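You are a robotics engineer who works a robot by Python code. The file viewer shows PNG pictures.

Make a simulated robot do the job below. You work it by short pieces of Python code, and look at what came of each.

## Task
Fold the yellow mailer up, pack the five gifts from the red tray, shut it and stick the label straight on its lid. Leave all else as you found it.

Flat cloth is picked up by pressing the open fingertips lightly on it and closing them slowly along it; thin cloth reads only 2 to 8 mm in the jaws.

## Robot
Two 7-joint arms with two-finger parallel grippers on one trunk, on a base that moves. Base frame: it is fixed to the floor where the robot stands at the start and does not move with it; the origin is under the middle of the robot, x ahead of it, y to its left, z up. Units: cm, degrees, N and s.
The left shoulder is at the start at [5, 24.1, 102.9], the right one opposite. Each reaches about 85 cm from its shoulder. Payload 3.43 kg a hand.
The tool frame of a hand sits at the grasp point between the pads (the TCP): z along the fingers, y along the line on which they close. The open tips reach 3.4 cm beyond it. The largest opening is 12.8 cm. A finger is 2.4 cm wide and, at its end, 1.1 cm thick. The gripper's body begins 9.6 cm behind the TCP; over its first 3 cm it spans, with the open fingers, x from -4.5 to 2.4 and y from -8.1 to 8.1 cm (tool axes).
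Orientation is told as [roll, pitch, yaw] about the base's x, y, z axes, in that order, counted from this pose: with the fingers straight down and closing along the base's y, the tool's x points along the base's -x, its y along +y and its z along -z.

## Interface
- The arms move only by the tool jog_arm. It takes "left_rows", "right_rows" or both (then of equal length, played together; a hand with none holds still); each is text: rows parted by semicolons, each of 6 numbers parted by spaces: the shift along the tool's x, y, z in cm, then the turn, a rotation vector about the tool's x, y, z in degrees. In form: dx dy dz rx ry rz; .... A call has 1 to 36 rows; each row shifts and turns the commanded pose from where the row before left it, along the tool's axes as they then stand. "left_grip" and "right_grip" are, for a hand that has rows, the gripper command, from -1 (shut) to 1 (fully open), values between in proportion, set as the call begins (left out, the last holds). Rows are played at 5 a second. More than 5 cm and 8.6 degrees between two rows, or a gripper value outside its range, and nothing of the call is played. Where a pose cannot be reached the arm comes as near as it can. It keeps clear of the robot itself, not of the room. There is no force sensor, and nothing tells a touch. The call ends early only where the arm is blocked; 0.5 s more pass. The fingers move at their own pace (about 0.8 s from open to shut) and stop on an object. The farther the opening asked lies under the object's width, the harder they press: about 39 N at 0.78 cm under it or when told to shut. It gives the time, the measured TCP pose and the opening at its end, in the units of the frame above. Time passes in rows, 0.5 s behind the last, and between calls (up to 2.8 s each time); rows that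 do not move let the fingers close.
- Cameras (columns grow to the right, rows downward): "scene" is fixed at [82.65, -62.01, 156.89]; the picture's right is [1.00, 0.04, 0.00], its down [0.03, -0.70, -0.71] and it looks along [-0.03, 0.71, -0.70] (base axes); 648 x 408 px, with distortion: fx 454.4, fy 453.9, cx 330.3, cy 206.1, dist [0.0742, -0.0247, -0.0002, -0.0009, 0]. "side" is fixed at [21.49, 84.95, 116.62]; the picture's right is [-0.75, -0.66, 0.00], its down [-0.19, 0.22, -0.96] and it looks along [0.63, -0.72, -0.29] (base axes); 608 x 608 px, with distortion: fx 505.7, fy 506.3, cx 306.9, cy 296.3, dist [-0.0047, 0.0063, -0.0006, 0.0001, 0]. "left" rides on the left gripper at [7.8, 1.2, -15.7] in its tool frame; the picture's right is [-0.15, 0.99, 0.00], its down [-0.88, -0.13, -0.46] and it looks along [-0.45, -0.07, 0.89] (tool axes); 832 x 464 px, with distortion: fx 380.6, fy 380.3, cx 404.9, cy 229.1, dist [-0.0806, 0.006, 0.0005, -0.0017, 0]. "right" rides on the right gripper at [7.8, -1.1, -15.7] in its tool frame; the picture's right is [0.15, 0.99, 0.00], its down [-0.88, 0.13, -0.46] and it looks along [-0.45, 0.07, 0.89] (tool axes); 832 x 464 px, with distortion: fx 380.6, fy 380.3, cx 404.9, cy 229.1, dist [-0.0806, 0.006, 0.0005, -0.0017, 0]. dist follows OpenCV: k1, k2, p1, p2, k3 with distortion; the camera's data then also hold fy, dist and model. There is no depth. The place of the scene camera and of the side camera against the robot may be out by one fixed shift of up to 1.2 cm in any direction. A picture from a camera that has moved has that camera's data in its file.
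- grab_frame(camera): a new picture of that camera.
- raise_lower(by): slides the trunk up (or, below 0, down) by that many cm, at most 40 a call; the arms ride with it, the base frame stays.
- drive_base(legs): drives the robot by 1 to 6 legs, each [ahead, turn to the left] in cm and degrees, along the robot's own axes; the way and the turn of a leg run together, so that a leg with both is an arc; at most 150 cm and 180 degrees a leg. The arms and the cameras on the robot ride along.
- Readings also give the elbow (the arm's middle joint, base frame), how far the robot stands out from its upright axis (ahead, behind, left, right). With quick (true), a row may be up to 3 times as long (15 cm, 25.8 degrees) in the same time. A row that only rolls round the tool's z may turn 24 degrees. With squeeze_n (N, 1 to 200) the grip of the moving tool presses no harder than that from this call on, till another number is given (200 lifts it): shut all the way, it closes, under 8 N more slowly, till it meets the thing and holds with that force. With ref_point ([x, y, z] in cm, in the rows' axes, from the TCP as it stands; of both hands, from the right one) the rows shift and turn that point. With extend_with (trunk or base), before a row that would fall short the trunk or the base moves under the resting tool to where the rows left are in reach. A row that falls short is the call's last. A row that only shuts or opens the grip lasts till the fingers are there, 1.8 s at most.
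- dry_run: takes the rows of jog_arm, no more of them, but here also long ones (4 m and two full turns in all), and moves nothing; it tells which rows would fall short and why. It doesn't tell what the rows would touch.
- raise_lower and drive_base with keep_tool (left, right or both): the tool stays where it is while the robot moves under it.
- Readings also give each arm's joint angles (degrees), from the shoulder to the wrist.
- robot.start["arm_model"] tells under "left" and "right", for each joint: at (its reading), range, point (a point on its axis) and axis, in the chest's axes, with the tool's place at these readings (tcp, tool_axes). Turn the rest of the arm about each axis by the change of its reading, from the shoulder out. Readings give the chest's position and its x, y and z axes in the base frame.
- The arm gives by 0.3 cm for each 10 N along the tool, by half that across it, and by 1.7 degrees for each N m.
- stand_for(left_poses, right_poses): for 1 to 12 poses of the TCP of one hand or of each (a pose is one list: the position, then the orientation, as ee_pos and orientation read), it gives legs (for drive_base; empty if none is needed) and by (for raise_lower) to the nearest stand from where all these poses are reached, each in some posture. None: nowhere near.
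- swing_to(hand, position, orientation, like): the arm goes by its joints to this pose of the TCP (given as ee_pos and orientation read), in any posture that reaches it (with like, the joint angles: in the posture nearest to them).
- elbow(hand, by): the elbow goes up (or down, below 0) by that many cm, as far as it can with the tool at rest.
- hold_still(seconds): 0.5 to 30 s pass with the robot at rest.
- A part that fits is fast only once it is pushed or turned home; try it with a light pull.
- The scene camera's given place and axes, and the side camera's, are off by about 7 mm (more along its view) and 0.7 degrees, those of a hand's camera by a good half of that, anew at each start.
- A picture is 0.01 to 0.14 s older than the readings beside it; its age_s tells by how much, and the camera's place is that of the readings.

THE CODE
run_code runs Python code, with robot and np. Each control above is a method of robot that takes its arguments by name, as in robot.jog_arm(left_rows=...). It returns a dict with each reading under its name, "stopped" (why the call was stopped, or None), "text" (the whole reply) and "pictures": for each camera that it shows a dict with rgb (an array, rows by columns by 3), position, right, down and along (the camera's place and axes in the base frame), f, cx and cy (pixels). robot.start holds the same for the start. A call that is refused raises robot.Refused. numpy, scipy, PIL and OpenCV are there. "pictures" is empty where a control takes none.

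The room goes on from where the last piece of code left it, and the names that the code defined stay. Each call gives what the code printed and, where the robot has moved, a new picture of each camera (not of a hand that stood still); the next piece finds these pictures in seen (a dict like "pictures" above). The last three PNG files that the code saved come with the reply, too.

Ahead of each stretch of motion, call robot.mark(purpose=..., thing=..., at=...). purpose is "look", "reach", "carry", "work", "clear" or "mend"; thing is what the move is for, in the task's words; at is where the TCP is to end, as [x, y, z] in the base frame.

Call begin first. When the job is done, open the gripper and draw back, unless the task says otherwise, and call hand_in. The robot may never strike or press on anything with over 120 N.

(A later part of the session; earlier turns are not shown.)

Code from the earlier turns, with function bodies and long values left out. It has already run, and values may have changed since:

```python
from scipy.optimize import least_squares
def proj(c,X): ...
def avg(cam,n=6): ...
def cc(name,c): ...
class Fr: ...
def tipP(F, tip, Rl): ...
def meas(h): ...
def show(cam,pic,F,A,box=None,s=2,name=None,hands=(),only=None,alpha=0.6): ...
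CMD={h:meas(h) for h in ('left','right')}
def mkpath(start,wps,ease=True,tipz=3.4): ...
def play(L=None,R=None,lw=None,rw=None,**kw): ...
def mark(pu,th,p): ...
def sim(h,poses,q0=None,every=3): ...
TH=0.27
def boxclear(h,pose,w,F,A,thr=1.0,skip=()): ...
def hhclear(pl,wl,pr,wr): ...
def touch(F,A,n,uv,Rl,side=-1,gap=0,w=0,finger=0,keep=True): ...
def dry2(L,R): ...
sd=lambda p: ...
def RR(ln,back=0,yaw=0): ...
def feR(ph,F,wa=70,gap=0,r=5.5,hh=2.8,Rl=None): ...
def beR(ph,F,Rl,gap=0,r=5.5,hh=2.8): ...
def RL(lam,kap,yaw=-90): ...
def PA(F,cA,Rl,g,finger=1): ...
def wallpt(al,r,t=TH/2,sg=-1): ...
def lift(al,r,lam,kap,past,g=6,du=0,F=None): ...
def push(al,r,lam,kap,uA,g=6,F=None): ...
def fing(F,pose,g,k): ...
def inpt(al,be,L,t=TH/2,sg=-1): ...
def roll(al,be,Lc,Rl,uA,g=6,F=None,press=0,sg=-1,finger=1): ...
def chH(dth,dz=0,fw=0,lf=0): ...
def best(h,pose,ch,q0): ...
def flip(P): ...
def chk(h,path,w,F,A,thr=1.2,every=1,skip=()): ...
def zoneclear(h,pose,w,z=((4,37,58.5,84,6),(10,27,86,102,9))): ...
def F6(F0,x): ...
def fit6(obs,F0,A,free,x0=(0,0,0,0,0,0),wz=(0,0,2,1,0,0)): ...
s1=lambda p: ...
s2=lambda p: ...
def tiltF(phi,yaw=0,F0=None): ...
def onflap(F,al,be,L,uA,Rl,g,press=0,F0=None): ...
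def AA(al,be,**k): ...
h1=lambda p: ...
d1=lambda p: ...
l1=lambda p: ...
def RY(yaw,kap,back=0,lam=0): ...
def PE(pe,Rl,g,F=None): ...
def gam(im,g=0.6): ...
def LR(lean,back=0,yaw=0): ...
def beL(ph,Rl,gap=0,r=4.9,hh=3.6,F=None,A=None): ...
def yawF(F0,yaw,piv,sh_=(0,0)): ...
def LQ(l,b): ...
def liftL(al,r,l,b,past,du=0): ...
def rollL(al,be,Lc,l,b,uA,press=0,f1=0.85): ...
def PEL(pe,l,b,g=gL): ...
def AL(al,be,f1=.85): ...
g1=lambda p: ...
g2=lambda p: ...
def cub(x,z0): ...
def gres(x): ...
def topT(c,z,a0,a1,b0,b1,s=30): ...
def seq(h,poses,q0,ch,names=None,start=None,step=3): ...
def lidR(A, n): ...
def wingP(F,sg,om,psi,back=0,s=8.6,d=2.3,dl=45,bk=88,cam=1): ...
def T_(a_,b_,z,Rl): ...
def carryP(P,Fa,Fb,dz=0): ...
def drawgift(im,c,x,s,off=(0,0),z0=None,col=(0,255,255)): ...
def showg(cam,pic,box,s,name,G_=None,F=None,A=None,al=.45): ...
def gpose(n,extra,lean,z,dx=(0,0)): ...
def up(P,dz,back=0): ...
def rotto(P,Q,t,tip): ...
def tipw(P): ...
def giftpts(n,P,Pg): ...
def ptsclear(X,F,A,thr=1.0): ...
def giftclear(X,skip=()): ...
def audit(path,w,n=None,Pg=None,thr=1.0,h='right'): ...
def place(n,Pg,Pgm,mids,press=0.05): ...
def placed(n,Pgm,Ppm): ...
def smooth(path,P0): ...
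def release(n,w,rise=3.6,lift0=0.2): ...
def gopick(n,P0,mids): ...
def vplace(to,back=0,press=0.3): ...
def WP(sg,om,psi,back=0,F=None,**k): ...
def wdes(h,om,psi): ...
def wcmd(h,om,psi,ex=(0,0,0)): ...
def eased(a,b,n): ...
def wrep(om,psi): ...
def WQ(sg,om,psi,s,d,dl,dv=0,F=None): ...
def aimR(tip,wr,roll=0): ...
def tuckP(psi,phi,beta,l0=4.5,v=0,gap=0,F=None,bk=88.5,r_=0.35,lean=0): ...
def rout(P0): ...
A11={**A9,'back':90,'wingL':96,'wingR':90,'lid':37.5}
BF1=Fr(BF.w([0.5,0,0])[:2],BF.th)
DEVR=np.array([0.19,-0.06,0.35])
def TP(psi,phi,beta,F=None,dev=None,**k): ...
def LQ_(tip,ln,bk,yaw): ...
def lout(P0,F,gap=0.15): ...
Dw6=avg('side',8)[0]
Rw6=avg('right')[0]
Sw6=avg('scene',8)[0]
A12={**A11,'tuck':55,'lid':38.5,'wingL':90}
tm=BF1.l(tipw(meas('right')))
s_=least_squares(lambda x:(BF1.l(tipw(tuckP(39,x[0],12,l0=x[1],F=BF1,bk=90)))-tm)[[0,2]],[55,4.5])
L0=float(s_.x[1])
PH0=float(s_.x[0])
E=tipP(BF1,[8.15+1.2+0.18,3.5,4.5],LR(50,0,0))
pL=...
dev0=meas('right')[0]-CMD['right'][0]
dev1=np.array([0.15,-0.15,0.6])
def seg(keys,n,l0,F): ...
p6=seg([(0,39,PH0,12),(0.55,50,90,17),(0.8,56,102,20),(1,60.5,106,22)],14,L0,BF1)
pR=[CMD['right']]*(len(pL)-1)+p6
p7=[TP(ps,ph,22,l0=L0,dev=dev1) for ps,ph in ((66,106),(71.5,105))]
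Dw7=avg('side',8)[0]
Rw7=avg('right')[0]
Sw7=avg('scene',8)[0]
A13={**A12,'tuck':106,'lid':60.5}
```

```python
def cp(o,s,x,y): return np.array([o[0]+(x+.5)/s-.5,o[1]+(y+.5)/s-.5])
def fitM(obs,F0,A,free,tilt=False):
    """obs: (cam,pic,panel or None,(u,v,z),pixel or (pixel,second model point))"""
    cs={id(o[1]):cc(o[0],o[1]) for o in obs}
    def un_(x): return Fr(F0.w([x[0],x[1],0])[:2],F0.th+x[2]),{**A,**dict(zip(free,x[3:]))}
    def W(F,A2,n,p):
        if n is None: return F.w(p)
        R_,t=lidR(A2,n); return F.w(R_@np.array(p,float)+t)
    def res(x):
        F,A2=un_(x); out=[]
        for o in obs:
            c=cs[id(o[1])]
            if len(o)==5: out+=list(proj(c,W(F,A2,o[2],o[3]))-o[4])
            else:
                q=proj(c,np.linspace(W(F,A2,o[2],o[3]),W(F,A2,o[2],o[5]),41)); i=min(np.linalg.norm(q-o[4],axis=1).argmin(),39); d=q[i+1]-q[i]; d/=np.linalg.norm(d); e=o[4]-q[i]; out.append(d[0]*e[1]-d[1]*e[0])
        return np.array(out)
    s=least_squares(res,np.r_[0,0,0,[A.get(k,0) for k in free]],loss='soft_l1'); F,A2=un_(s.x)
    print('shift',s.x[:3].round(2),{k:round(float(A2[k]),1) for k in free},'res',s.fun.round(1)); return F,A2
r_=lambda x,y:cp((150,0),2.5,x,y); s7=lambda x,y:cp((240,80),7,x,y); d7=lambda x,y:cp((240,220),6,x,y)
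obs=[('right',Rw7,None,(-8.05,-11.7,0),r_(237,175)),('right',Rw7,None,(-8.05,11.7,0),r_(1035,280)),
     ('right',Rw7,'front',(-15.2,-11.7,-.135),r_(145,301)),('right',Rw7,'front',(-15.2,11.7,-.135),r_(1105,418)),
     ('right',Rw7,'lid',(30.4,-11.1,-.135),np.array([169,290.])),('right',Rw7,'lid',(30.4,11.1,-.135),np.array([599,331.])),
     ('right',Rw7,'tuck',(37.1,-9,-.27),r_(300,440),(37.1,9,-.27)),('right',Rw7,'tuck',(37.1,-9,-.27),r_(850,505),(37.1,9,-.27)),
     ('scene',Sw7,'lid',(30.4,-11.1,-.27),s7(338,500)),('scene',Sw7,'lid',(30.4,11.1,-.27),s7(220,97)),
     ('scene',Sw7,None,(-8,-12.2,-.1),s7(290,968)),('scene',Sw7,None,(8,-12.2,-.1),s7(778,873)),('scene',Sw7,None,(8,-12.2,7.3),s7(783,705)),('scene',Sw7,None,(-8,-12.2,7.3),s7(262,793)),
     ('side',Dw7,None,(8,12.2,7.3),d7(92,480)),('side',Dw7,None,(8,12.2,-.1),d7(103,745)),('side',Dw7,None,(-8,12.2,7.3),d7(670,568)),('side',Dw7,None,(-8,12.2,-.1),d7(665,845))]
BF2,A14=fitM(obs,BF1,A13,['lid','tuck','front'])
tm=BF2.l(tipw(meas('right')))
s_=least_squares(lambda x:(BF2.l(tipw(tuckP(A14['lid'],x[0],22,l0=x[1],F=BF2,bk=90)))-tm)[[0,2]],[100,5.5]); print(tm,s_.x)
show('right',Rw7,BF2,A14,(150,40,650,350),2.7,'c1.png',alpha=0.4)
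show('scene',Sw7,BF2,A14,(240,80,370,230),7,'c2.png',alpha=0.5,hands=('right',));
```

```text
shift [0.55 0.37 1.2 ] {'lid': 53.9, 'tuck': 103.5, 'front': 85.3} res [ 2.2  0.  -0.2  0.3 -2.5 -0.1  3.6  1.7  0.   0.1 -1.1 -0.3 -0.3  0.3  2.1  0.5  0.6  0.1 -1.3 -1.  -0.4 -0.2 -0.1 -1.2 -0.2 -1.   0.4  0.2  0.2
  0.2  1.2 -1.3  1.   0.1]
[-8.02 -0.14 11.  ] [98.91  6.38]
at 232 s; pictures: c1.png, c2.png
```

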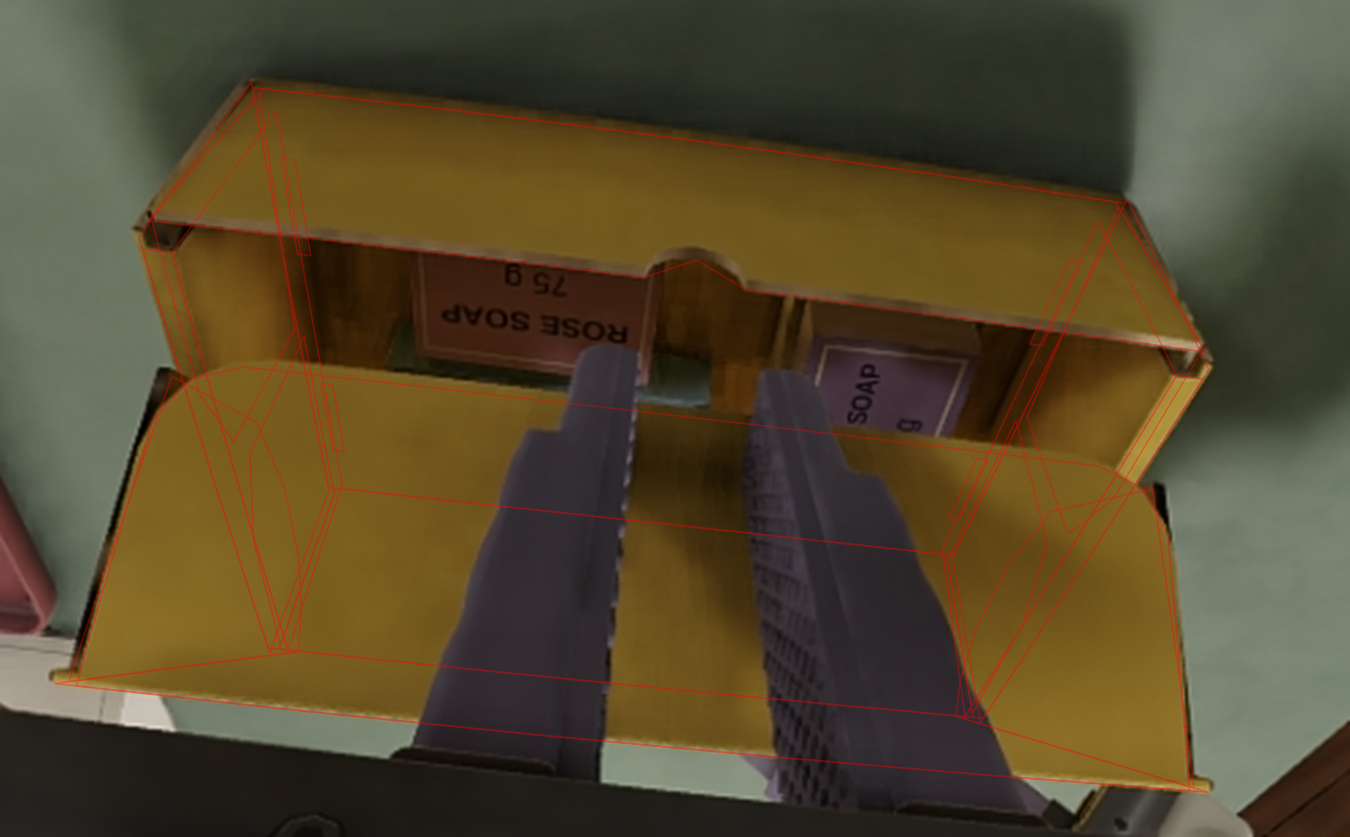

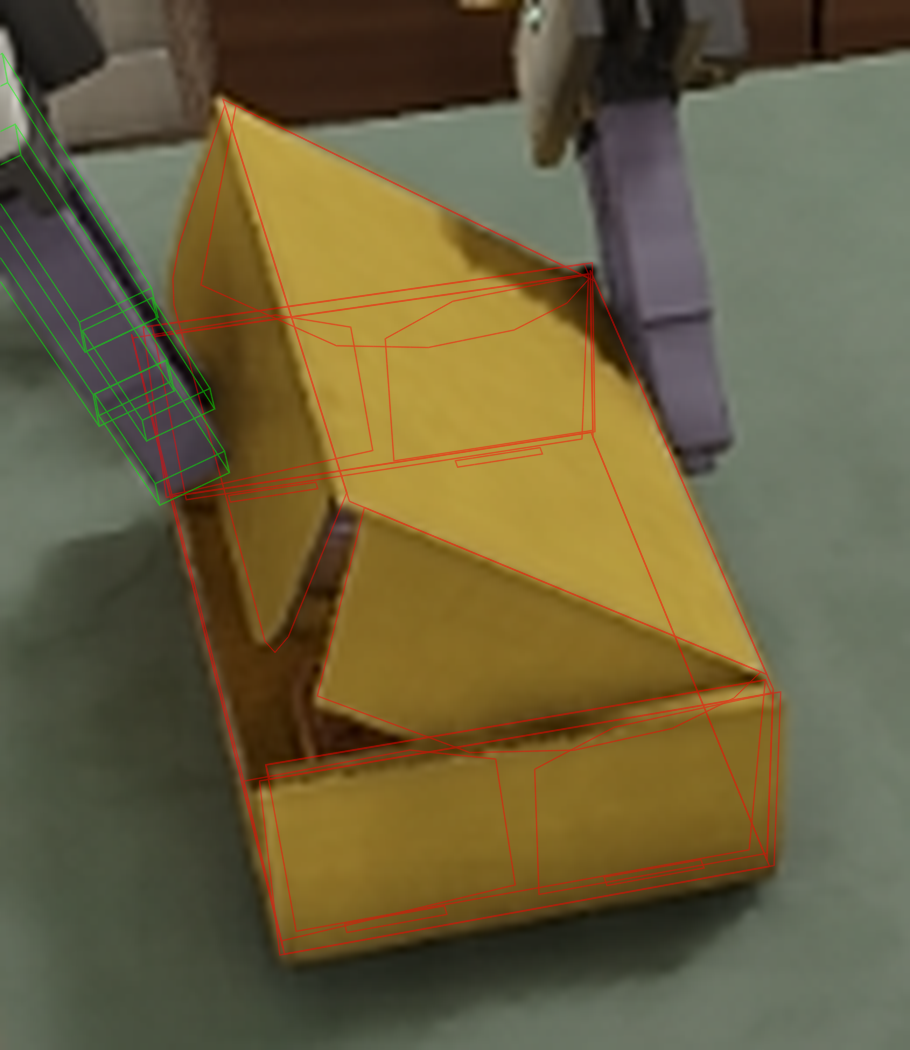

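```python
A14={**A14,'front':87.0}
dev0=meas('right')[0]-CMD['right'][0]; dev1=np.array([0.17,-0.1,0.4])
p8=seg([(0,54,98.9,22),(1,54,46,20)],7,6.38,BF2)
p8=[(P[0]+BF2.R@np.array([0,-0.14,0]),P[1]) for P in p8]
print([BF2.l(tipw(P)).round(1) for P in [CMD['right']]+p8])
RLp=LR(22,0,0)
def LT(psi,r=7.0,v=3.0,gap=0,F=None,Rl=None,dev=(-0.05,0.05,0.15)):
    P=touch(F or BF2,{'back':90,'lid':psi},'lid',(15.1+r,v),RLp if Rl is None else Rl,side=-1,gap=gap,w=0,keep=False); return (P[0]-np.array(dev),P[1])
L1=LT(54,gap=0.9); P0=CMD['left']; t0=BF2.l(tipw(P0)); print(t0,BF2.l(tipw(L1)))
pL=[P0]*6+mkpath(P0,[(*rotto(P0,L1,0,BF2.w(t0+[0.9,0.2,0.5])),1.0),(*rotto(P0,L1,0.4,BF2.w([10.0,3.8,9.8])),2.6,8),(*rotto(P0,L1,0.8,BF2.w([7.0,3.2,12.6])),2.6,8),(*L1,1.8,8)])
print(len(pL)); chk('left',pL[6:],[2.2]*3+[1.0]*20,BF2,A14,1.0); sim('left',pL[6:],every=3)
for ps,ph in ((61,104),(72,104)):
    PR=TP(ps,ph,22,F=BF2,l0=5.0); print(hhclear(LT(ps),0,PR,2.2), boxclear('left',LT(ps),0,BF2,{**A14,'lid':ps,'tuck':ph},2.5), boxclear('right',(PR[0]+DEVR,PR[1]),2.2,BF2,{**A14,'lid':ps,'tuck':ph},1.5))
dry2(pL+[LT(61),LT(72),LT(90)],p8+[p8[-1]]*(len(pL)-len(p8))+[TP(61,104,22,F=BF2,l0=5.0),TP(72,104,22,F=BF2,l0=5.0)])
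```

```text
[array([-8. , -0. , 10.5]), array([-8.3,  0. , 10.7]), array([-9. ,  0. , 11.2]), array([-9.6,  0. , 11.8]), array([-10.2,   0. ,  12.6]), array([-10.6,   0. ,  13.3]), array([-10.9,   0. ,  14.4]), array([-11. ,   0. ,  14.9])]
[9.04 2.94 4.5 ] [ 4.03  1.99 12.54]
14
0 [9.4 3.  4.7] {'back': (0.1, 'tipm'), 'lid': (0.2, 'tipm'), 'wingL': (0.8, 'finp'), 'rollL': (0.8, 'finp'), 'inL': (0.8, 'finp')} (3.3, 'tipp')
1 [10.   3.2  5.8] {'back': (0.6, 'tipm'), 'lid': (0.7, 'tipm')} (4.4, 'tipp')
2 [10.   3.6  8.1] {'back': (0.7, 'tipp'), 'lid': (0.8, 'tipp')} (6.8, 'tipp')
6 [ 4.8  2.3 12.6] {'lid': (1.0, 'tipp')} (12.2, 'tipp')
7 [ 4.   2.  12.5] {'lid': (0.6, 'tipp')} (12.2, 'tipp')
0 [ 83.  21. -89.  47. 135. -67.  12.] elb [34. 34. -4.] wr [62. 23. -7.] 0.0 0.0
3 [ 95.  18. -95.  47. 129. -73.  25.] elb [35. 32.  2.] wr [62. 19.  3.] 0.0 0.0
6 [ 105.   17. -102.   62.  123.  -75.   43.] elb [34. 31.  8.] wr [57. 12.  9.] 0.0 0.0
7 [ 106.   16. -102.   64.  123.  -74.   45.] elb [34. 31.  8.] wr [57. 11.  9.] 0.0 0.0
(5.0, 'cam', 'body') {'lid': (0.0, 'tipp')} {'tuck': (0.0, 'tipp')}
(5.6, 'cam', 'body') {'lid': (0.0, 'tipp')} {'front': (0.1, 'tipp'), 'tuck': (0.0, 'tipp')}
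every row is in reach
at 232 s; pictures: scene, side
```

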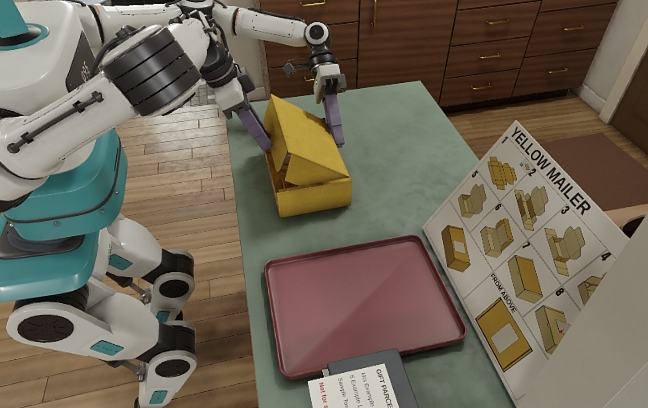

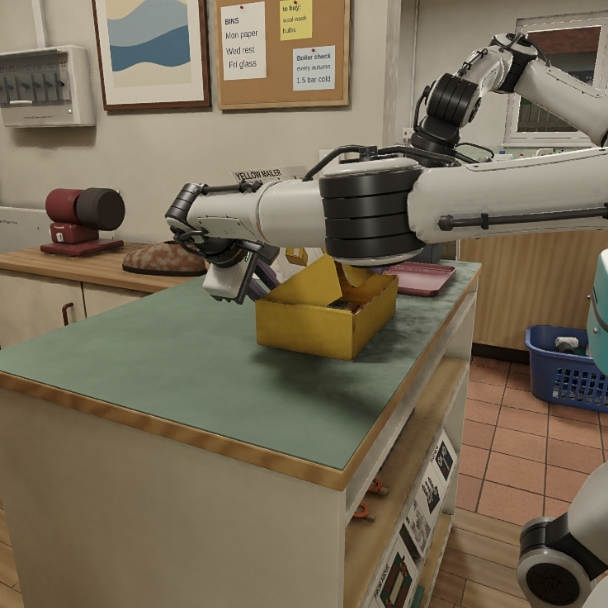

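```python
L1=LT(54,gap=1.25)
pL=[P0]*6+mkpath(P0,[(*rotto(P0,L1,0,BF2.w(t0+[0.9,0.2,0.5])),1.0),(*rotto(P0,L1,0.4,BF2.w([10.2,3.8,10.0])),2.6,8),(*rotto(P0,L1,0.8,BF2.w([7.2,3.0,13.0])),2.6,8),(*L1,1.8,8)])
chk('left',pL[6:],2.2,BF2,A14,0.8)
mark('mend',"lid of the yellow mailer",L1[0]); r=play(L=pL,R=p8)
Dw8=avg('side',8)[0]; Rw8=avg('right')[0]; Sw8=avg('scene',8)[0]; Lw8=avg('left')[0]
A15={**A14,'tuck':50}
show('right',Rw8,BF2,A15,(150,0,700,350),2.5,'c1.png',alpha=0.4)
show('scene',Sw8,BF2,A15,(230,70,370,230),6.5,'c2.png',alpha=0.5,hands=('right','left'))
show('side',Dw8,BF2,A15,(240,220,420,370),6,'c3.png',alpha=0.5);
```

```text
0 [9.4 3.  4.7] {'back': (0.1, 'tipm'), 'lid': (0.2, 'tipm'), 'rollL': (0.8, 'finp')} (3.3, 'tipp')
1 [10.   3.3  5.8] {'back': (0.6, 'tipm'), 'lid': (0.7, 'tipm')} (4.4, 'tipp')
7 [ 4.2  2.  12.8] {'lid': (0.7, 'tipp')} (12.2, 'tipp')
["left joints allow a turn about the tool's z of: [220.0, -140.0]", "right joints allow a turn about the tool's z of: [120.0, -260.0]"]
left meas [ 75.72  24.44 101.43] dev [-0.05  0.14  0.15] rot [ 0.25 -0.13  0.2 ] w 2.22 q [ 107.   16. -103.   63.  124.  -74.   44.] elb [45.93, 46.03, 122.95]
right meas [ 61.23  16.14 103.94] dev [ 0.22 -0.3   0.57] rot [ 0.6  -0.03 -0.29] w 2.2 q [ 126.   18. -102.  113.  101.  -77.   92.] elb [58.67, -15.4, 131.35]
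t 235.3 chest z 114.16
at 235 s; pictures: scene, right, left, side, c1.png, c2.png, c3.png
```

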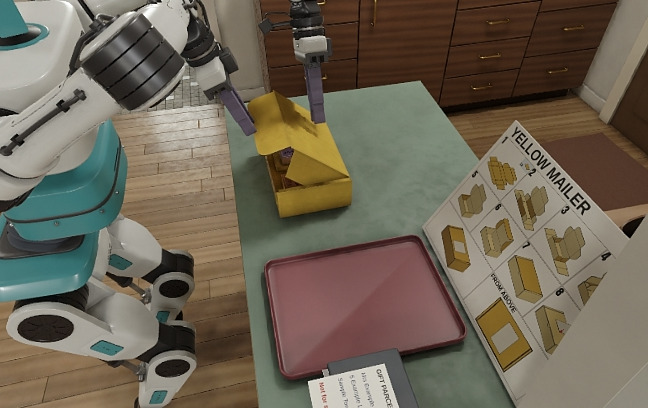

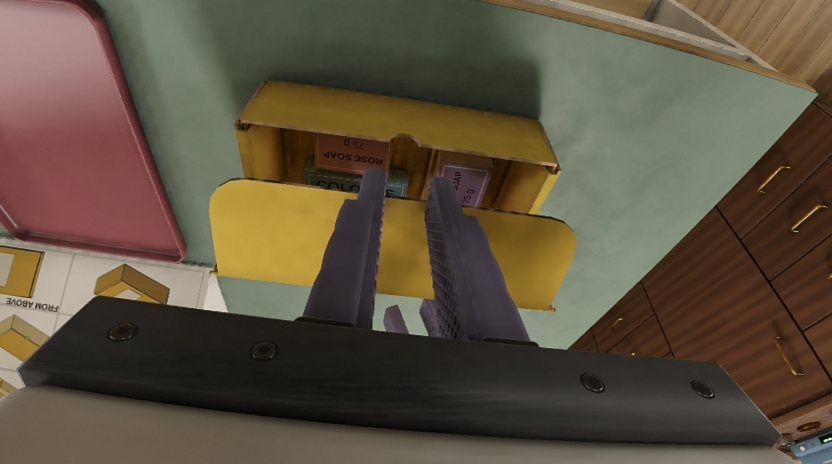

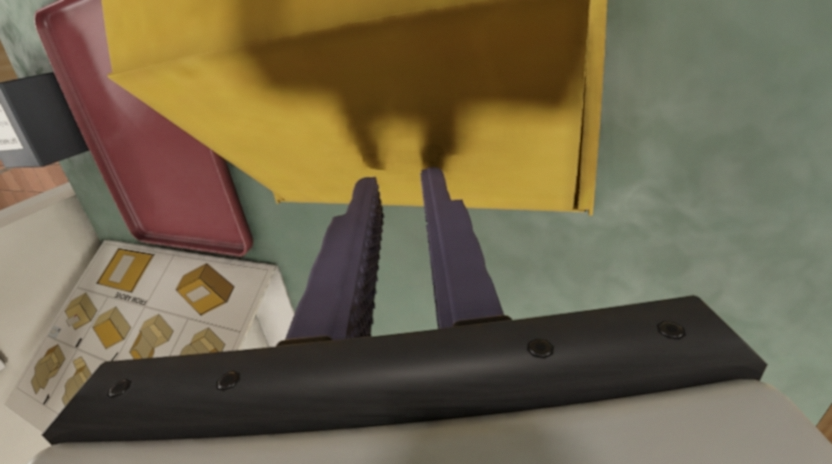

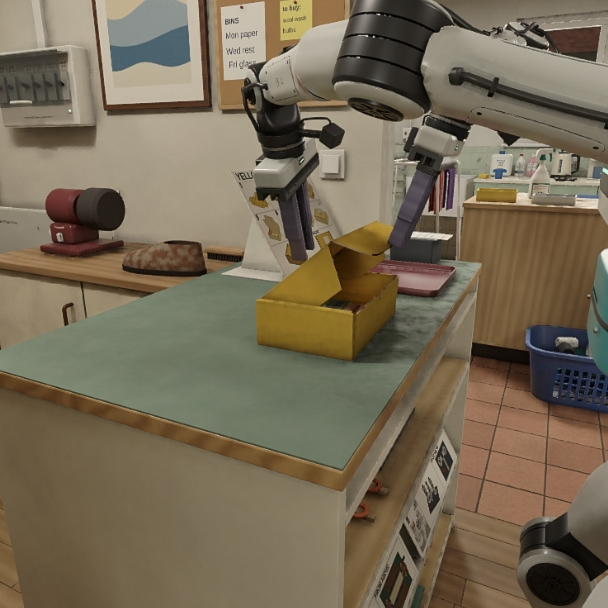

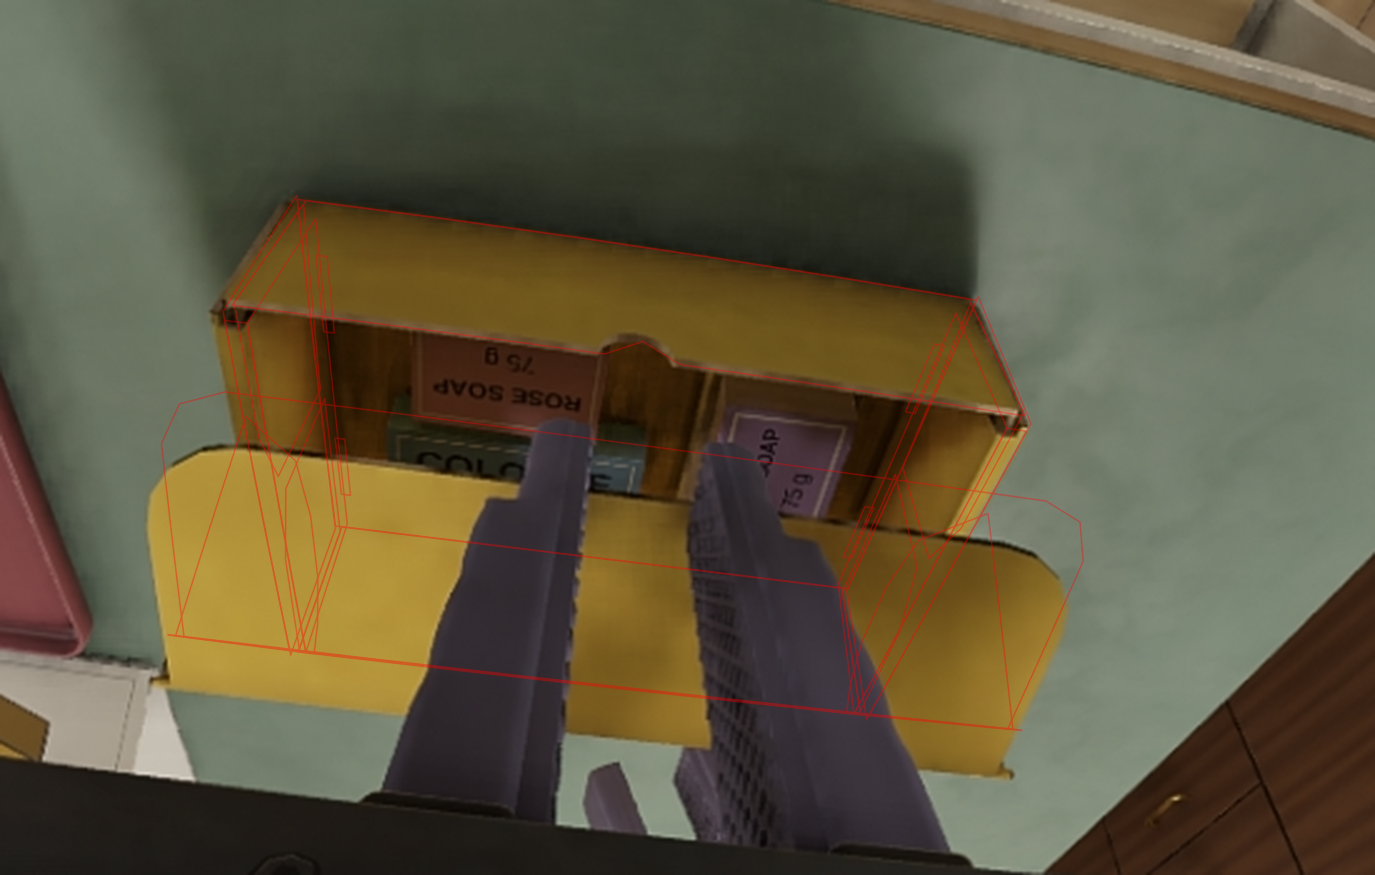

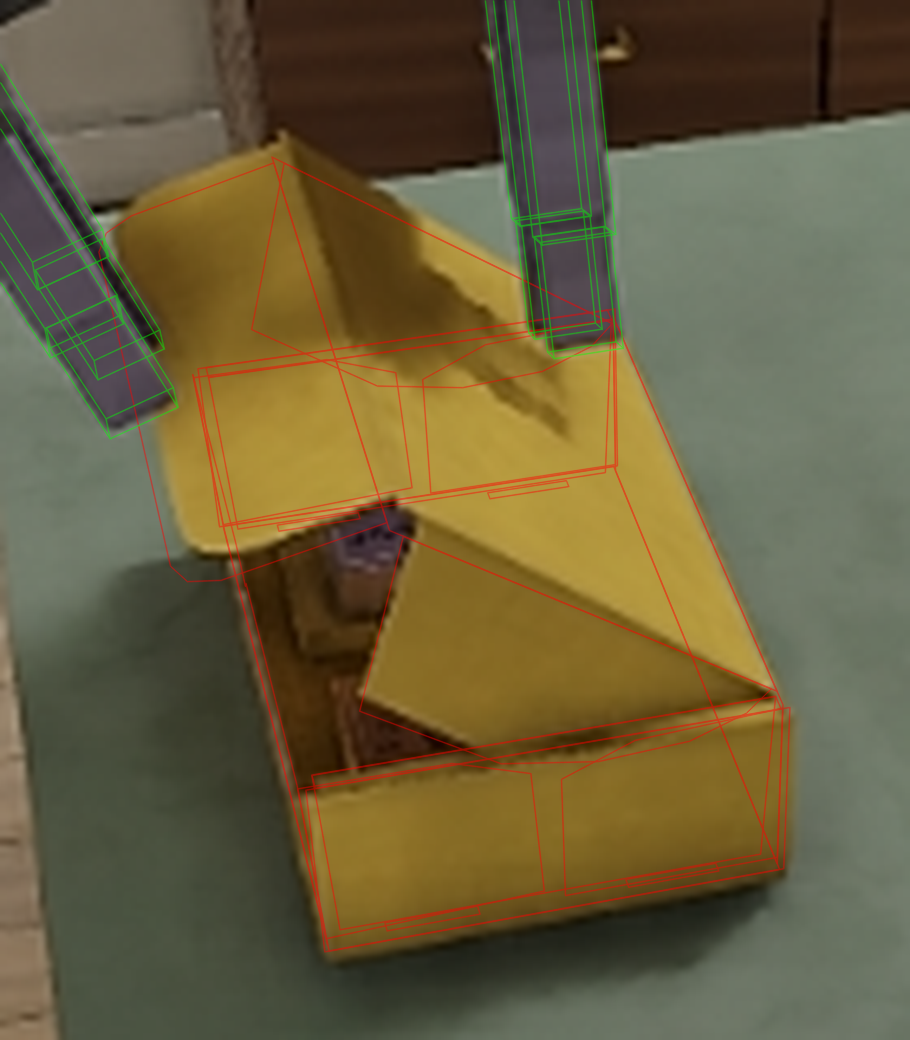

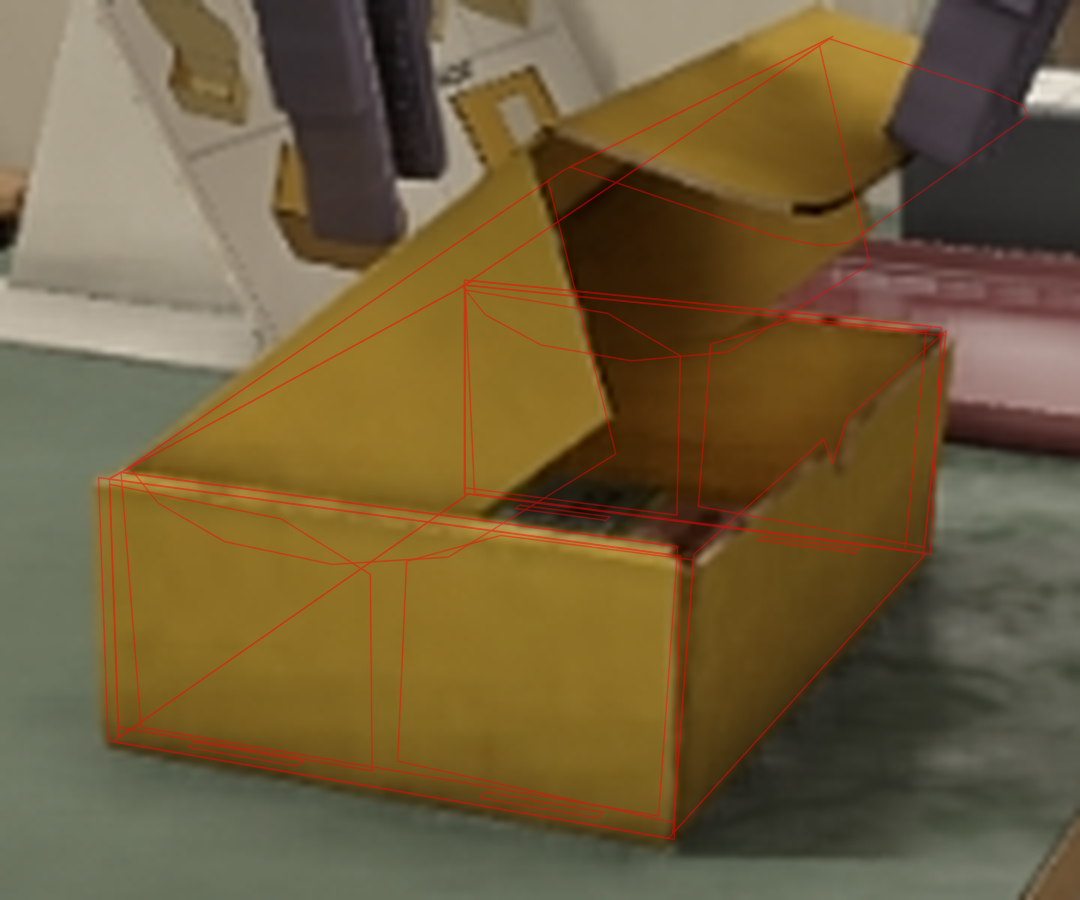

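```python
r_=lambda x,y:cp((150,0),2.5,x,y); s7=lambda x,y:cp((230,70),6.5,x,y); d7=lambda x,y:cp((240,220),6,x,y)
obs=[('right',Rw8,None,(-8.05,-11.7,0),r_(295,199)),('right',Rw8,None,(-8.05,11.7,0),r_(973,299)),
     ('right',Rw8,'front',(-15.2,-11.7,-.135),r_(225,303)),('right',Rw8,'front',(-15.2,11.7,-.135),r_(1017,412)),
     ('right',Rw8,'lid',(30.4,-11.05,-.135),r_(150,682)),('right',Rw8,'lid',(30.4,11.05,-.135),r_(1013,774)),
     ('right',Rw8,'tuck',(37.1,-9,-.135),r_(300,451),(37.1,9,-.135)),('right',Rw8,'tuck',(37.1,-9,-.135),r_(900,527),(37.1,9,-.135)),
     ('scene',Sw8,'lid',(30.4,-11.0,-.27),s7(398,503)),('scene',Sw8,'lid',(30.4,11.0,-.27),s7(285,132)),
     ('scene',Sw8,None,(-8,-12.2,-.1),s7(332,961)),('scene',Sw8,None,(8,-12.2,-.1),s7(787,875)),('scene',Sw8,None,(8,-12.2,7.3),s7(792,714)),('scene',Sw8,None,(-8,-12.2,7.3),s7(305,797)),
     ('side',Dw8,'lid',(30.4,11.0,-.27),d7(540,130)),('side',Dw8,'lid',(30.4,-11.0,-.27),d7(822,5)),
     ('side',Dw8,None,(8,12.2,7.3),d7(95,481)),('side',Dw8,None,(8,12.2,-.1),d7(104,746)),('side',Dw8,None,(-8,12.2,7.3),d7(675,566)),('side',Dw8,None,(-8,12.2,-.1),d7(668,845))]
BF3,A16=fitM(obs,BF2,A15,['lid','tuck'])
def LT(psi,r=7.0,v=3.0,gap=0,F=None,dev=(-0.05,0.1,0.15),press=0,w=2.2):
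    F=F or BF3; Rt,t=lidR({'back':90,'lid':psi},'lid'); c=Rt@np.array([15.1+r,v,-TH-gap+press])+t; n=-Rt[:,2]; dl=-(RLp.T@n)
    s=RLp@np.array([1.1*np.tanh(dl[0]*12),w/2+0.95,0]); P=tipP(F,c-s,RLp); return (P[0]-np.array(dev),P[1])
m=meas('left'); cpt=BF3.l(tipw(m)+m[1]@np.array([1.1,2.05,0])); Rt,t=lidR(A16,'lid'); print('left corner on lid',(Rt.T@(cpt-t)-[15.1,0,-TH]).round(2))
print(BF3.l(tipw(CMD['left'])).round(2),BF3.l(tipw(LT(A16['lid'],r=7,v=3.9))).round(2))
```

```text
shift [ 0.04 -0.18  0.07] {'lid': 49.3, 'tuck': 57.3} res [ 1.9 -1.5 -3.1 -2.2  0.9  0.   0.1  0.2  1.3 -0.6 -0.8 -0.6  0.1 -0.1  3.1  0.1  1.5 -0.  -0.6  0.   0.1  0.3  0.3  0.2  0.7  0.2 -1.3 -0.6 -2.7
 -0.5  0.3 -0.3  0.4 -0.3  0.6 -1.4  0.8 -0.4]
left corner on lid [ 6.92  4.22 -0.63]
[ 4.2   2.17 12.83] [ 3.75  1.89 12.4 ]
at 235 s; pictures: none, as the robot has not moved
```

```python
pL=[LT(49.3,v=4.2,gap=0.15)]+[LT(p,v=4.2,press=0.15*(p-49.3)/10) for p in np.linspace(49.3,59,5)[1:]]
dv=np.array([0.17,-0.2,0.55])
H=TP(59,54,20,F=BF3,l0=4.8,gap=0.45,dev=dv)
pR=[CMD['right']]*3+mkpath(CMD['right'],[(*rotto(CMD['right'],H,0.3,tipw(CMD['right'])+BF3.R@[0.8,0,-0.4]),1.0),(*H,1.1)],ease=False)
ph=eased(54,105,9); pR+=[TP(59,f,20+2*(f-54)/51,F=BF3,l0=4.8,dev=dv+np.array([-0.15,0.05,-0.05])*(f-54)/51) for f in ph]
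print(len(pL),len(pR),[BF3.l(tipw(P)).round(1) for P in pR])
psi_t=[49.3,51.7,54.1,56.6,59]+[59]*30
for i in range(7): print(i,boxclear('right',(pR[i][0]+dv,pR[i][1]),2.2,BF3,{**A16,'lid':psi_t[i],'tuck':55},1.0))
print(min(hhclear(pL[min(i,4)],2.2,P,2.2)[0] for i,P in enumerate(pR)))
ok=dry2(pL,pR)
if ok:
    mark('work',"lid and tuck of the yellow mailer",pR[-1][0]); r=play(L=pL,R=pR)
    Dw9=avg('side',8)[0]; Rw9=avg('right')[0]; Sw9=avg('scene',8)[0]
    A17={**A16,'tuck':105,'lid':59}
    show('right',Rw9,BF3,A17,(150,40,650,350),2.7,'c1.png',alpha=0.4)
    show('scene',Sw9,BF3,A17,(240,80,370,230),7,'c2.png',alpha=0.5,hands=('right',))
    show('side',Dw9,BF3,A17,(240,220,420,370),6,'c3.png',alpha=0.5);
```

```text
5 15 [array([-11. ,   0.2,  14.9]), array([-11. ,   0.2,  14.9]), array([-11. ,   0.2,  14.9]), array([-10.4,   0.2,  14.6]), array([-10.2,   0.2,  13.9]), array([-10. ,   0.2,  13.1]), array([-9.8,  0.2, 12.5]), array([-9.6,  0.2, 12.2]), array([-9.3,  0.2, 11.8]), array([-9. ,  0.2, 11.5]), array([-8.7,  0.2, 11.2]), array([-8.3,  0.2, 10.9]), array([-7.9,  0.2, 10.7]), array([-7.5,  0.2, 10.6]), array([-7.4,  0.1, 10.5])]
0 {'tuck': (0.0, 'tipp')}
1 {'tuck': (0.4, 'tipp')}
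2 {}
3 {}
4 {'tuck': (1.0, 'tipp')}
5 {'tuck': (0.2, 'tipm')}
6 {'tuck': (0.0, 'tipp')}
4.6
every row is in reach
["left joints allow a turn about the tool's z of: [220.0, -140.0]", "right joints allow a turn about the tool's z of: [80.0, -260.0]"]
left meas [74.5  24.07 99.98] dev [-0.08  0.1   0.2 ] rot [ 0.18 -0.26  0.03] w 2.21 q [ 106.   18. -104.   68.  122.  -72.   47.] elb [45.61, 46.85, 122.03]
right meas [64.34 17.26 99.58] dev [-0.1  -0.17  0.63] rot [ 0.45  0.76 -0.31] w 2.2 q [ 121.   16. -108.  110.   94.  -72.   91.] elb [60.09, -14.29, 129.23]
t 238.7 chest z 114.15
at 239 s; pictures: scene, right, left, side, c1.png, c2.png, c3.png
```

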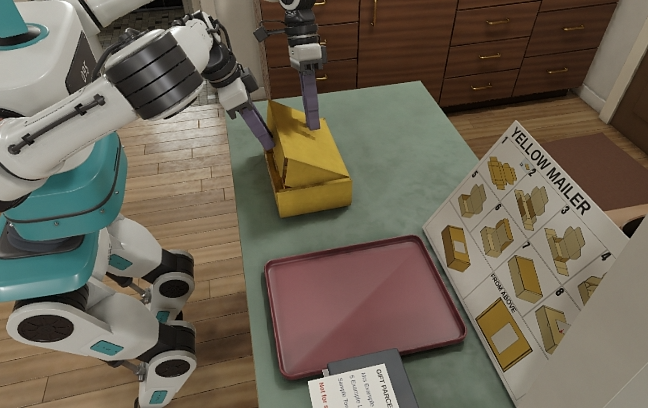

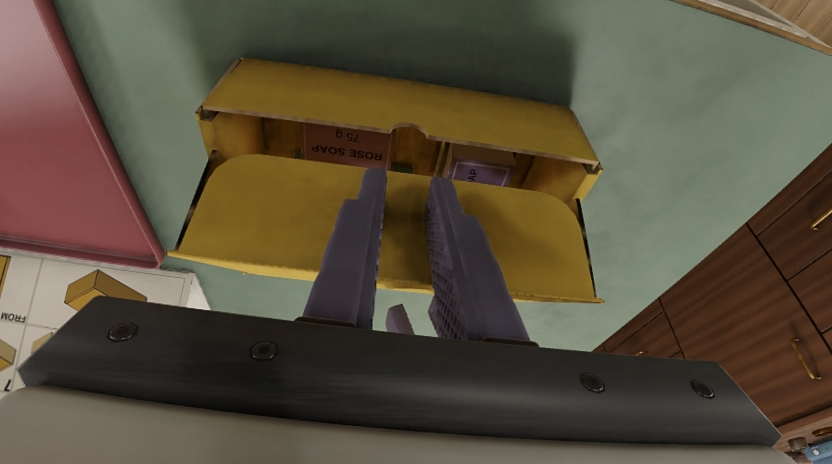

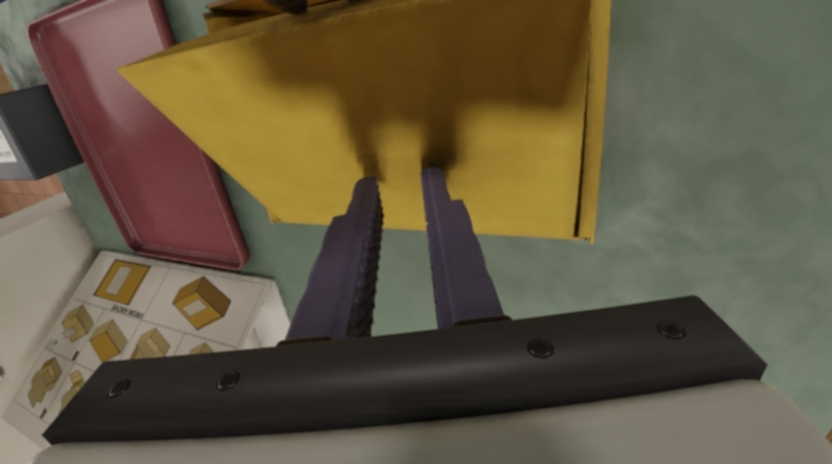

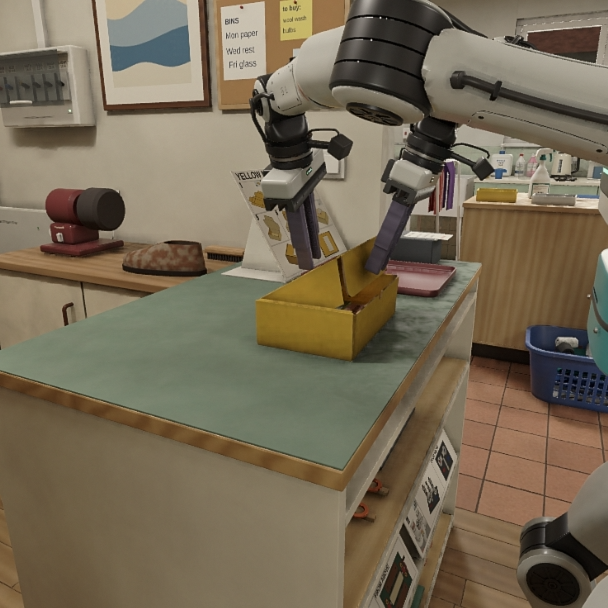

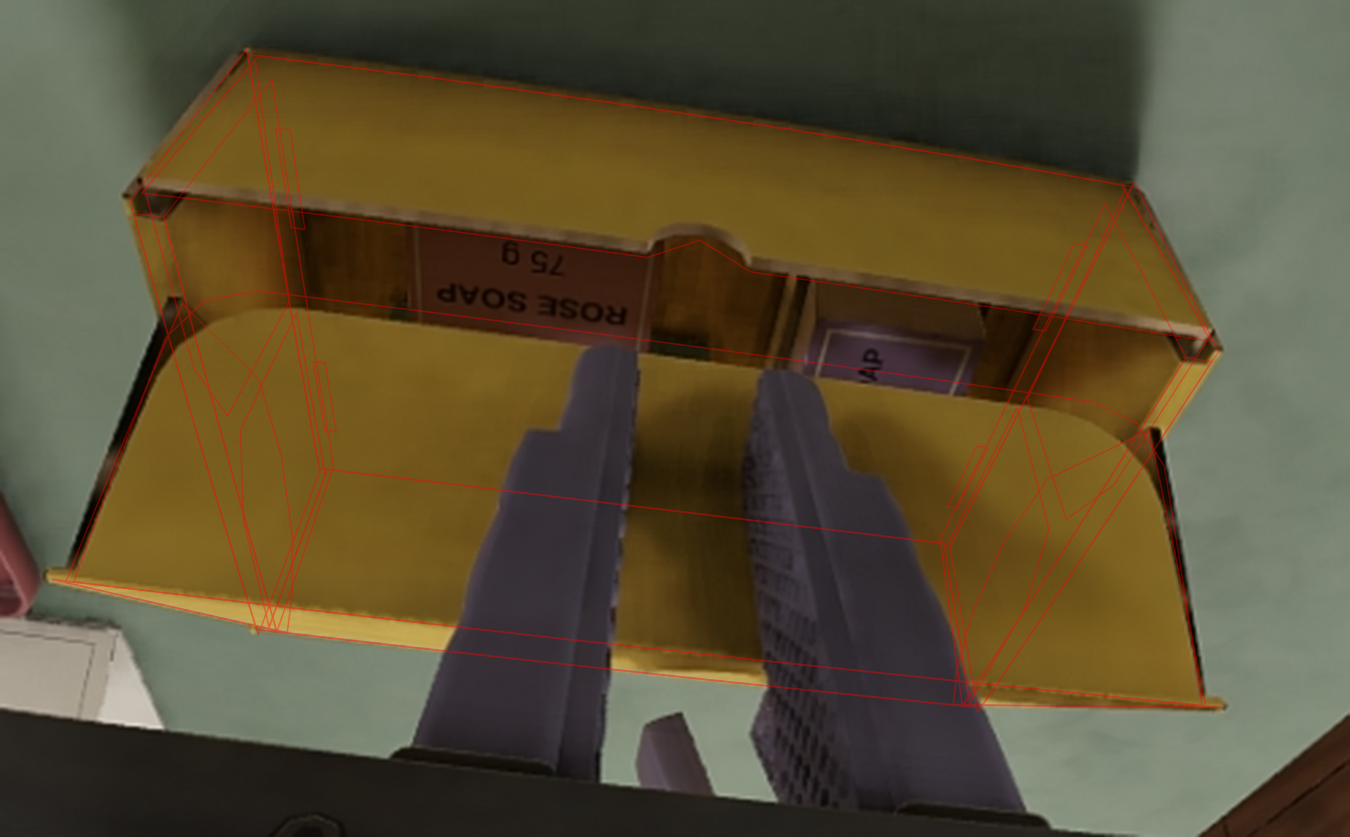

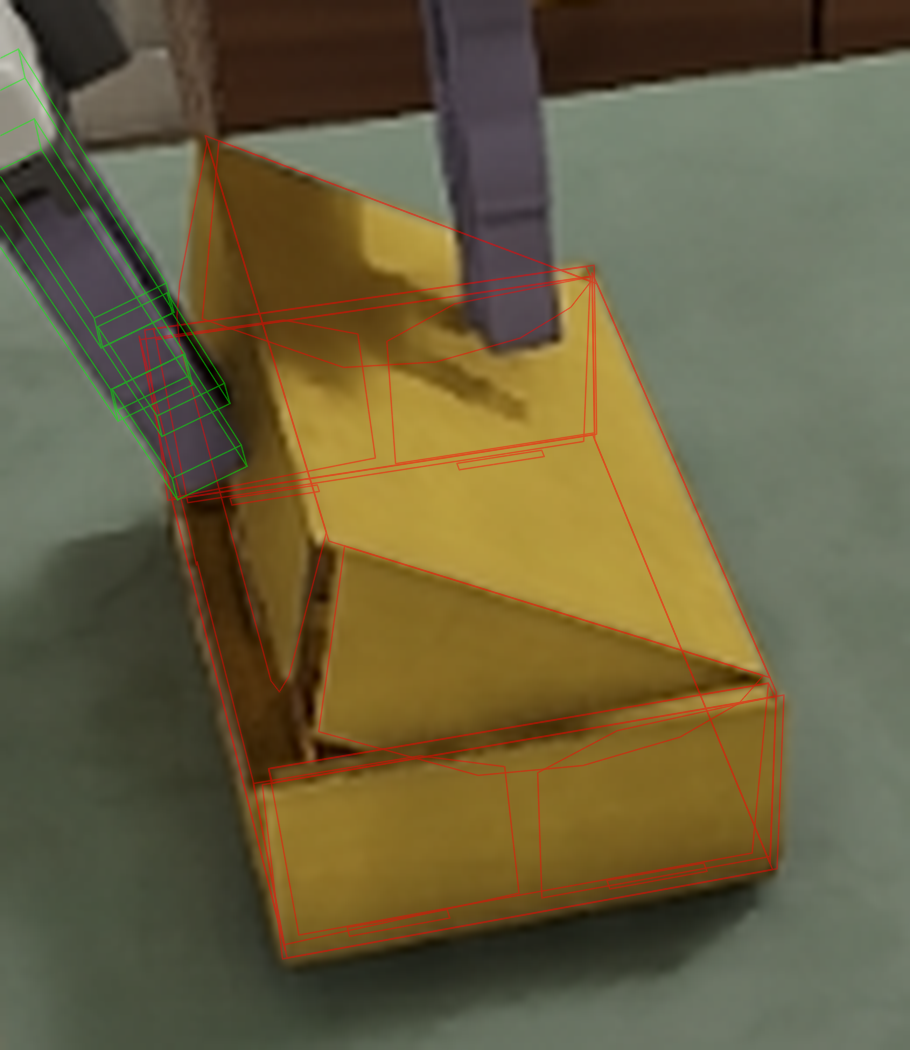

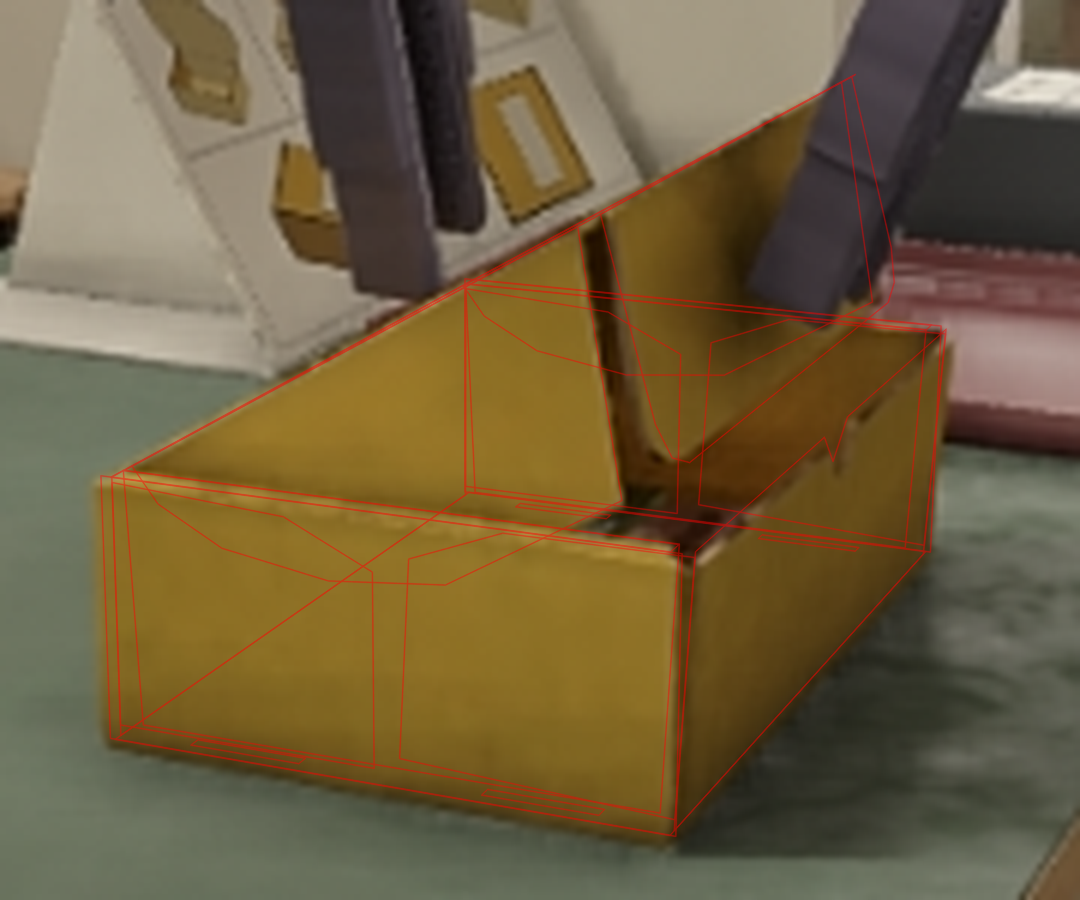

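```python
dv2=dv+np.array([-0.15,0.05,-0.05])
ps1=eased(59,70.5,6)
pR=[TP(p,105-(p-59)*0.1,22,F=BF3,l0=4.8,dev=dv2) for p in ps1]; pL=[LT(p,v=4.2,press=0.15) for p in ps1]
Pe=pR[-1]; Pr=(Pe[0]+BF3.R@np.array([-3.0,0,1.2]),Pe[1])
ret=mkpath(Pe,[((Pe[0]+BF3.R@np.array([-0.9,0,0.15])),Pe[1],0.6),(*Pr,1.3)])
pR+=ret; pL+=[pL[-1]]*2+[LT(p,v=4.2,press=0.15+0.1*(p-70.5)/15) for p in eased(70.5,85,6)]
print(boxclear('right',(Pe[0]+[-0.1,-0.17,0.55],Pe[1]),2.2,BF3,{**A17,'lid':70.5,'tuck':104,'front':86},1.5), len(pL),len(pR))
print(min(hhclear(pL[i],2.2,pR[min(i,len(pR)-1)],2.2)[0] for i in range(len(pL))))
ok=dry2(pL,pR)
if ok:
    mark('work',"lid of the yellow mailer",pL[-1][0]); r=play(L=pL,R=pR)
    Dw10=avg('side',8)[0]; Rw10=avg('right')[0]; Sw10=avg('scene',8)[0]
    A18={**A17,'tuck':92,'lid':85}
    show('right',Rw10,BF3,A18,(150,40,650,350),2.7,'c1.png',alpha=0.4)
    show('scene',Sw10,BF3,A18,(240,80,370,230),7,'c2.png',alpha=0.4)
    show('side',Dw10,BF3,A18,(240,220,420,370),6,'c3.png',alpha=0.4);
```

```text
{'front': (0.6, 'tipm'), 'tuck': (0.0, 'tipp')} 14 11
4.6
every row is in reach
["left joints allow a turn about the tool's z of: [220.0, -140.0]", "right joints allow a turn about the tool's z of: [70.0, -270.0]"]
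left meas [73.47 23.71 97.16] dev [0.06 0.1  0.48] rot [ 0.31 -0.32 -0.07] w 2.21 q [ 105.   20. -106.   74.  121.  -67.   48.] elb [45.04, 47.95, 121.73]
right meas [61.04 16.32 97.69] dev [ 0.12 -0.04  0.46] rot [ 0.51  0.57 -0.41] w 2.2 q [ 121.   15. -108.  117.   91.  -71.  100.] elb [59.86, -13.88, 129.79]
t 241.7 chest z 114.26
at 242 s; pictures: scene, right, left, side, c1.png, c2.png, c3.png
```

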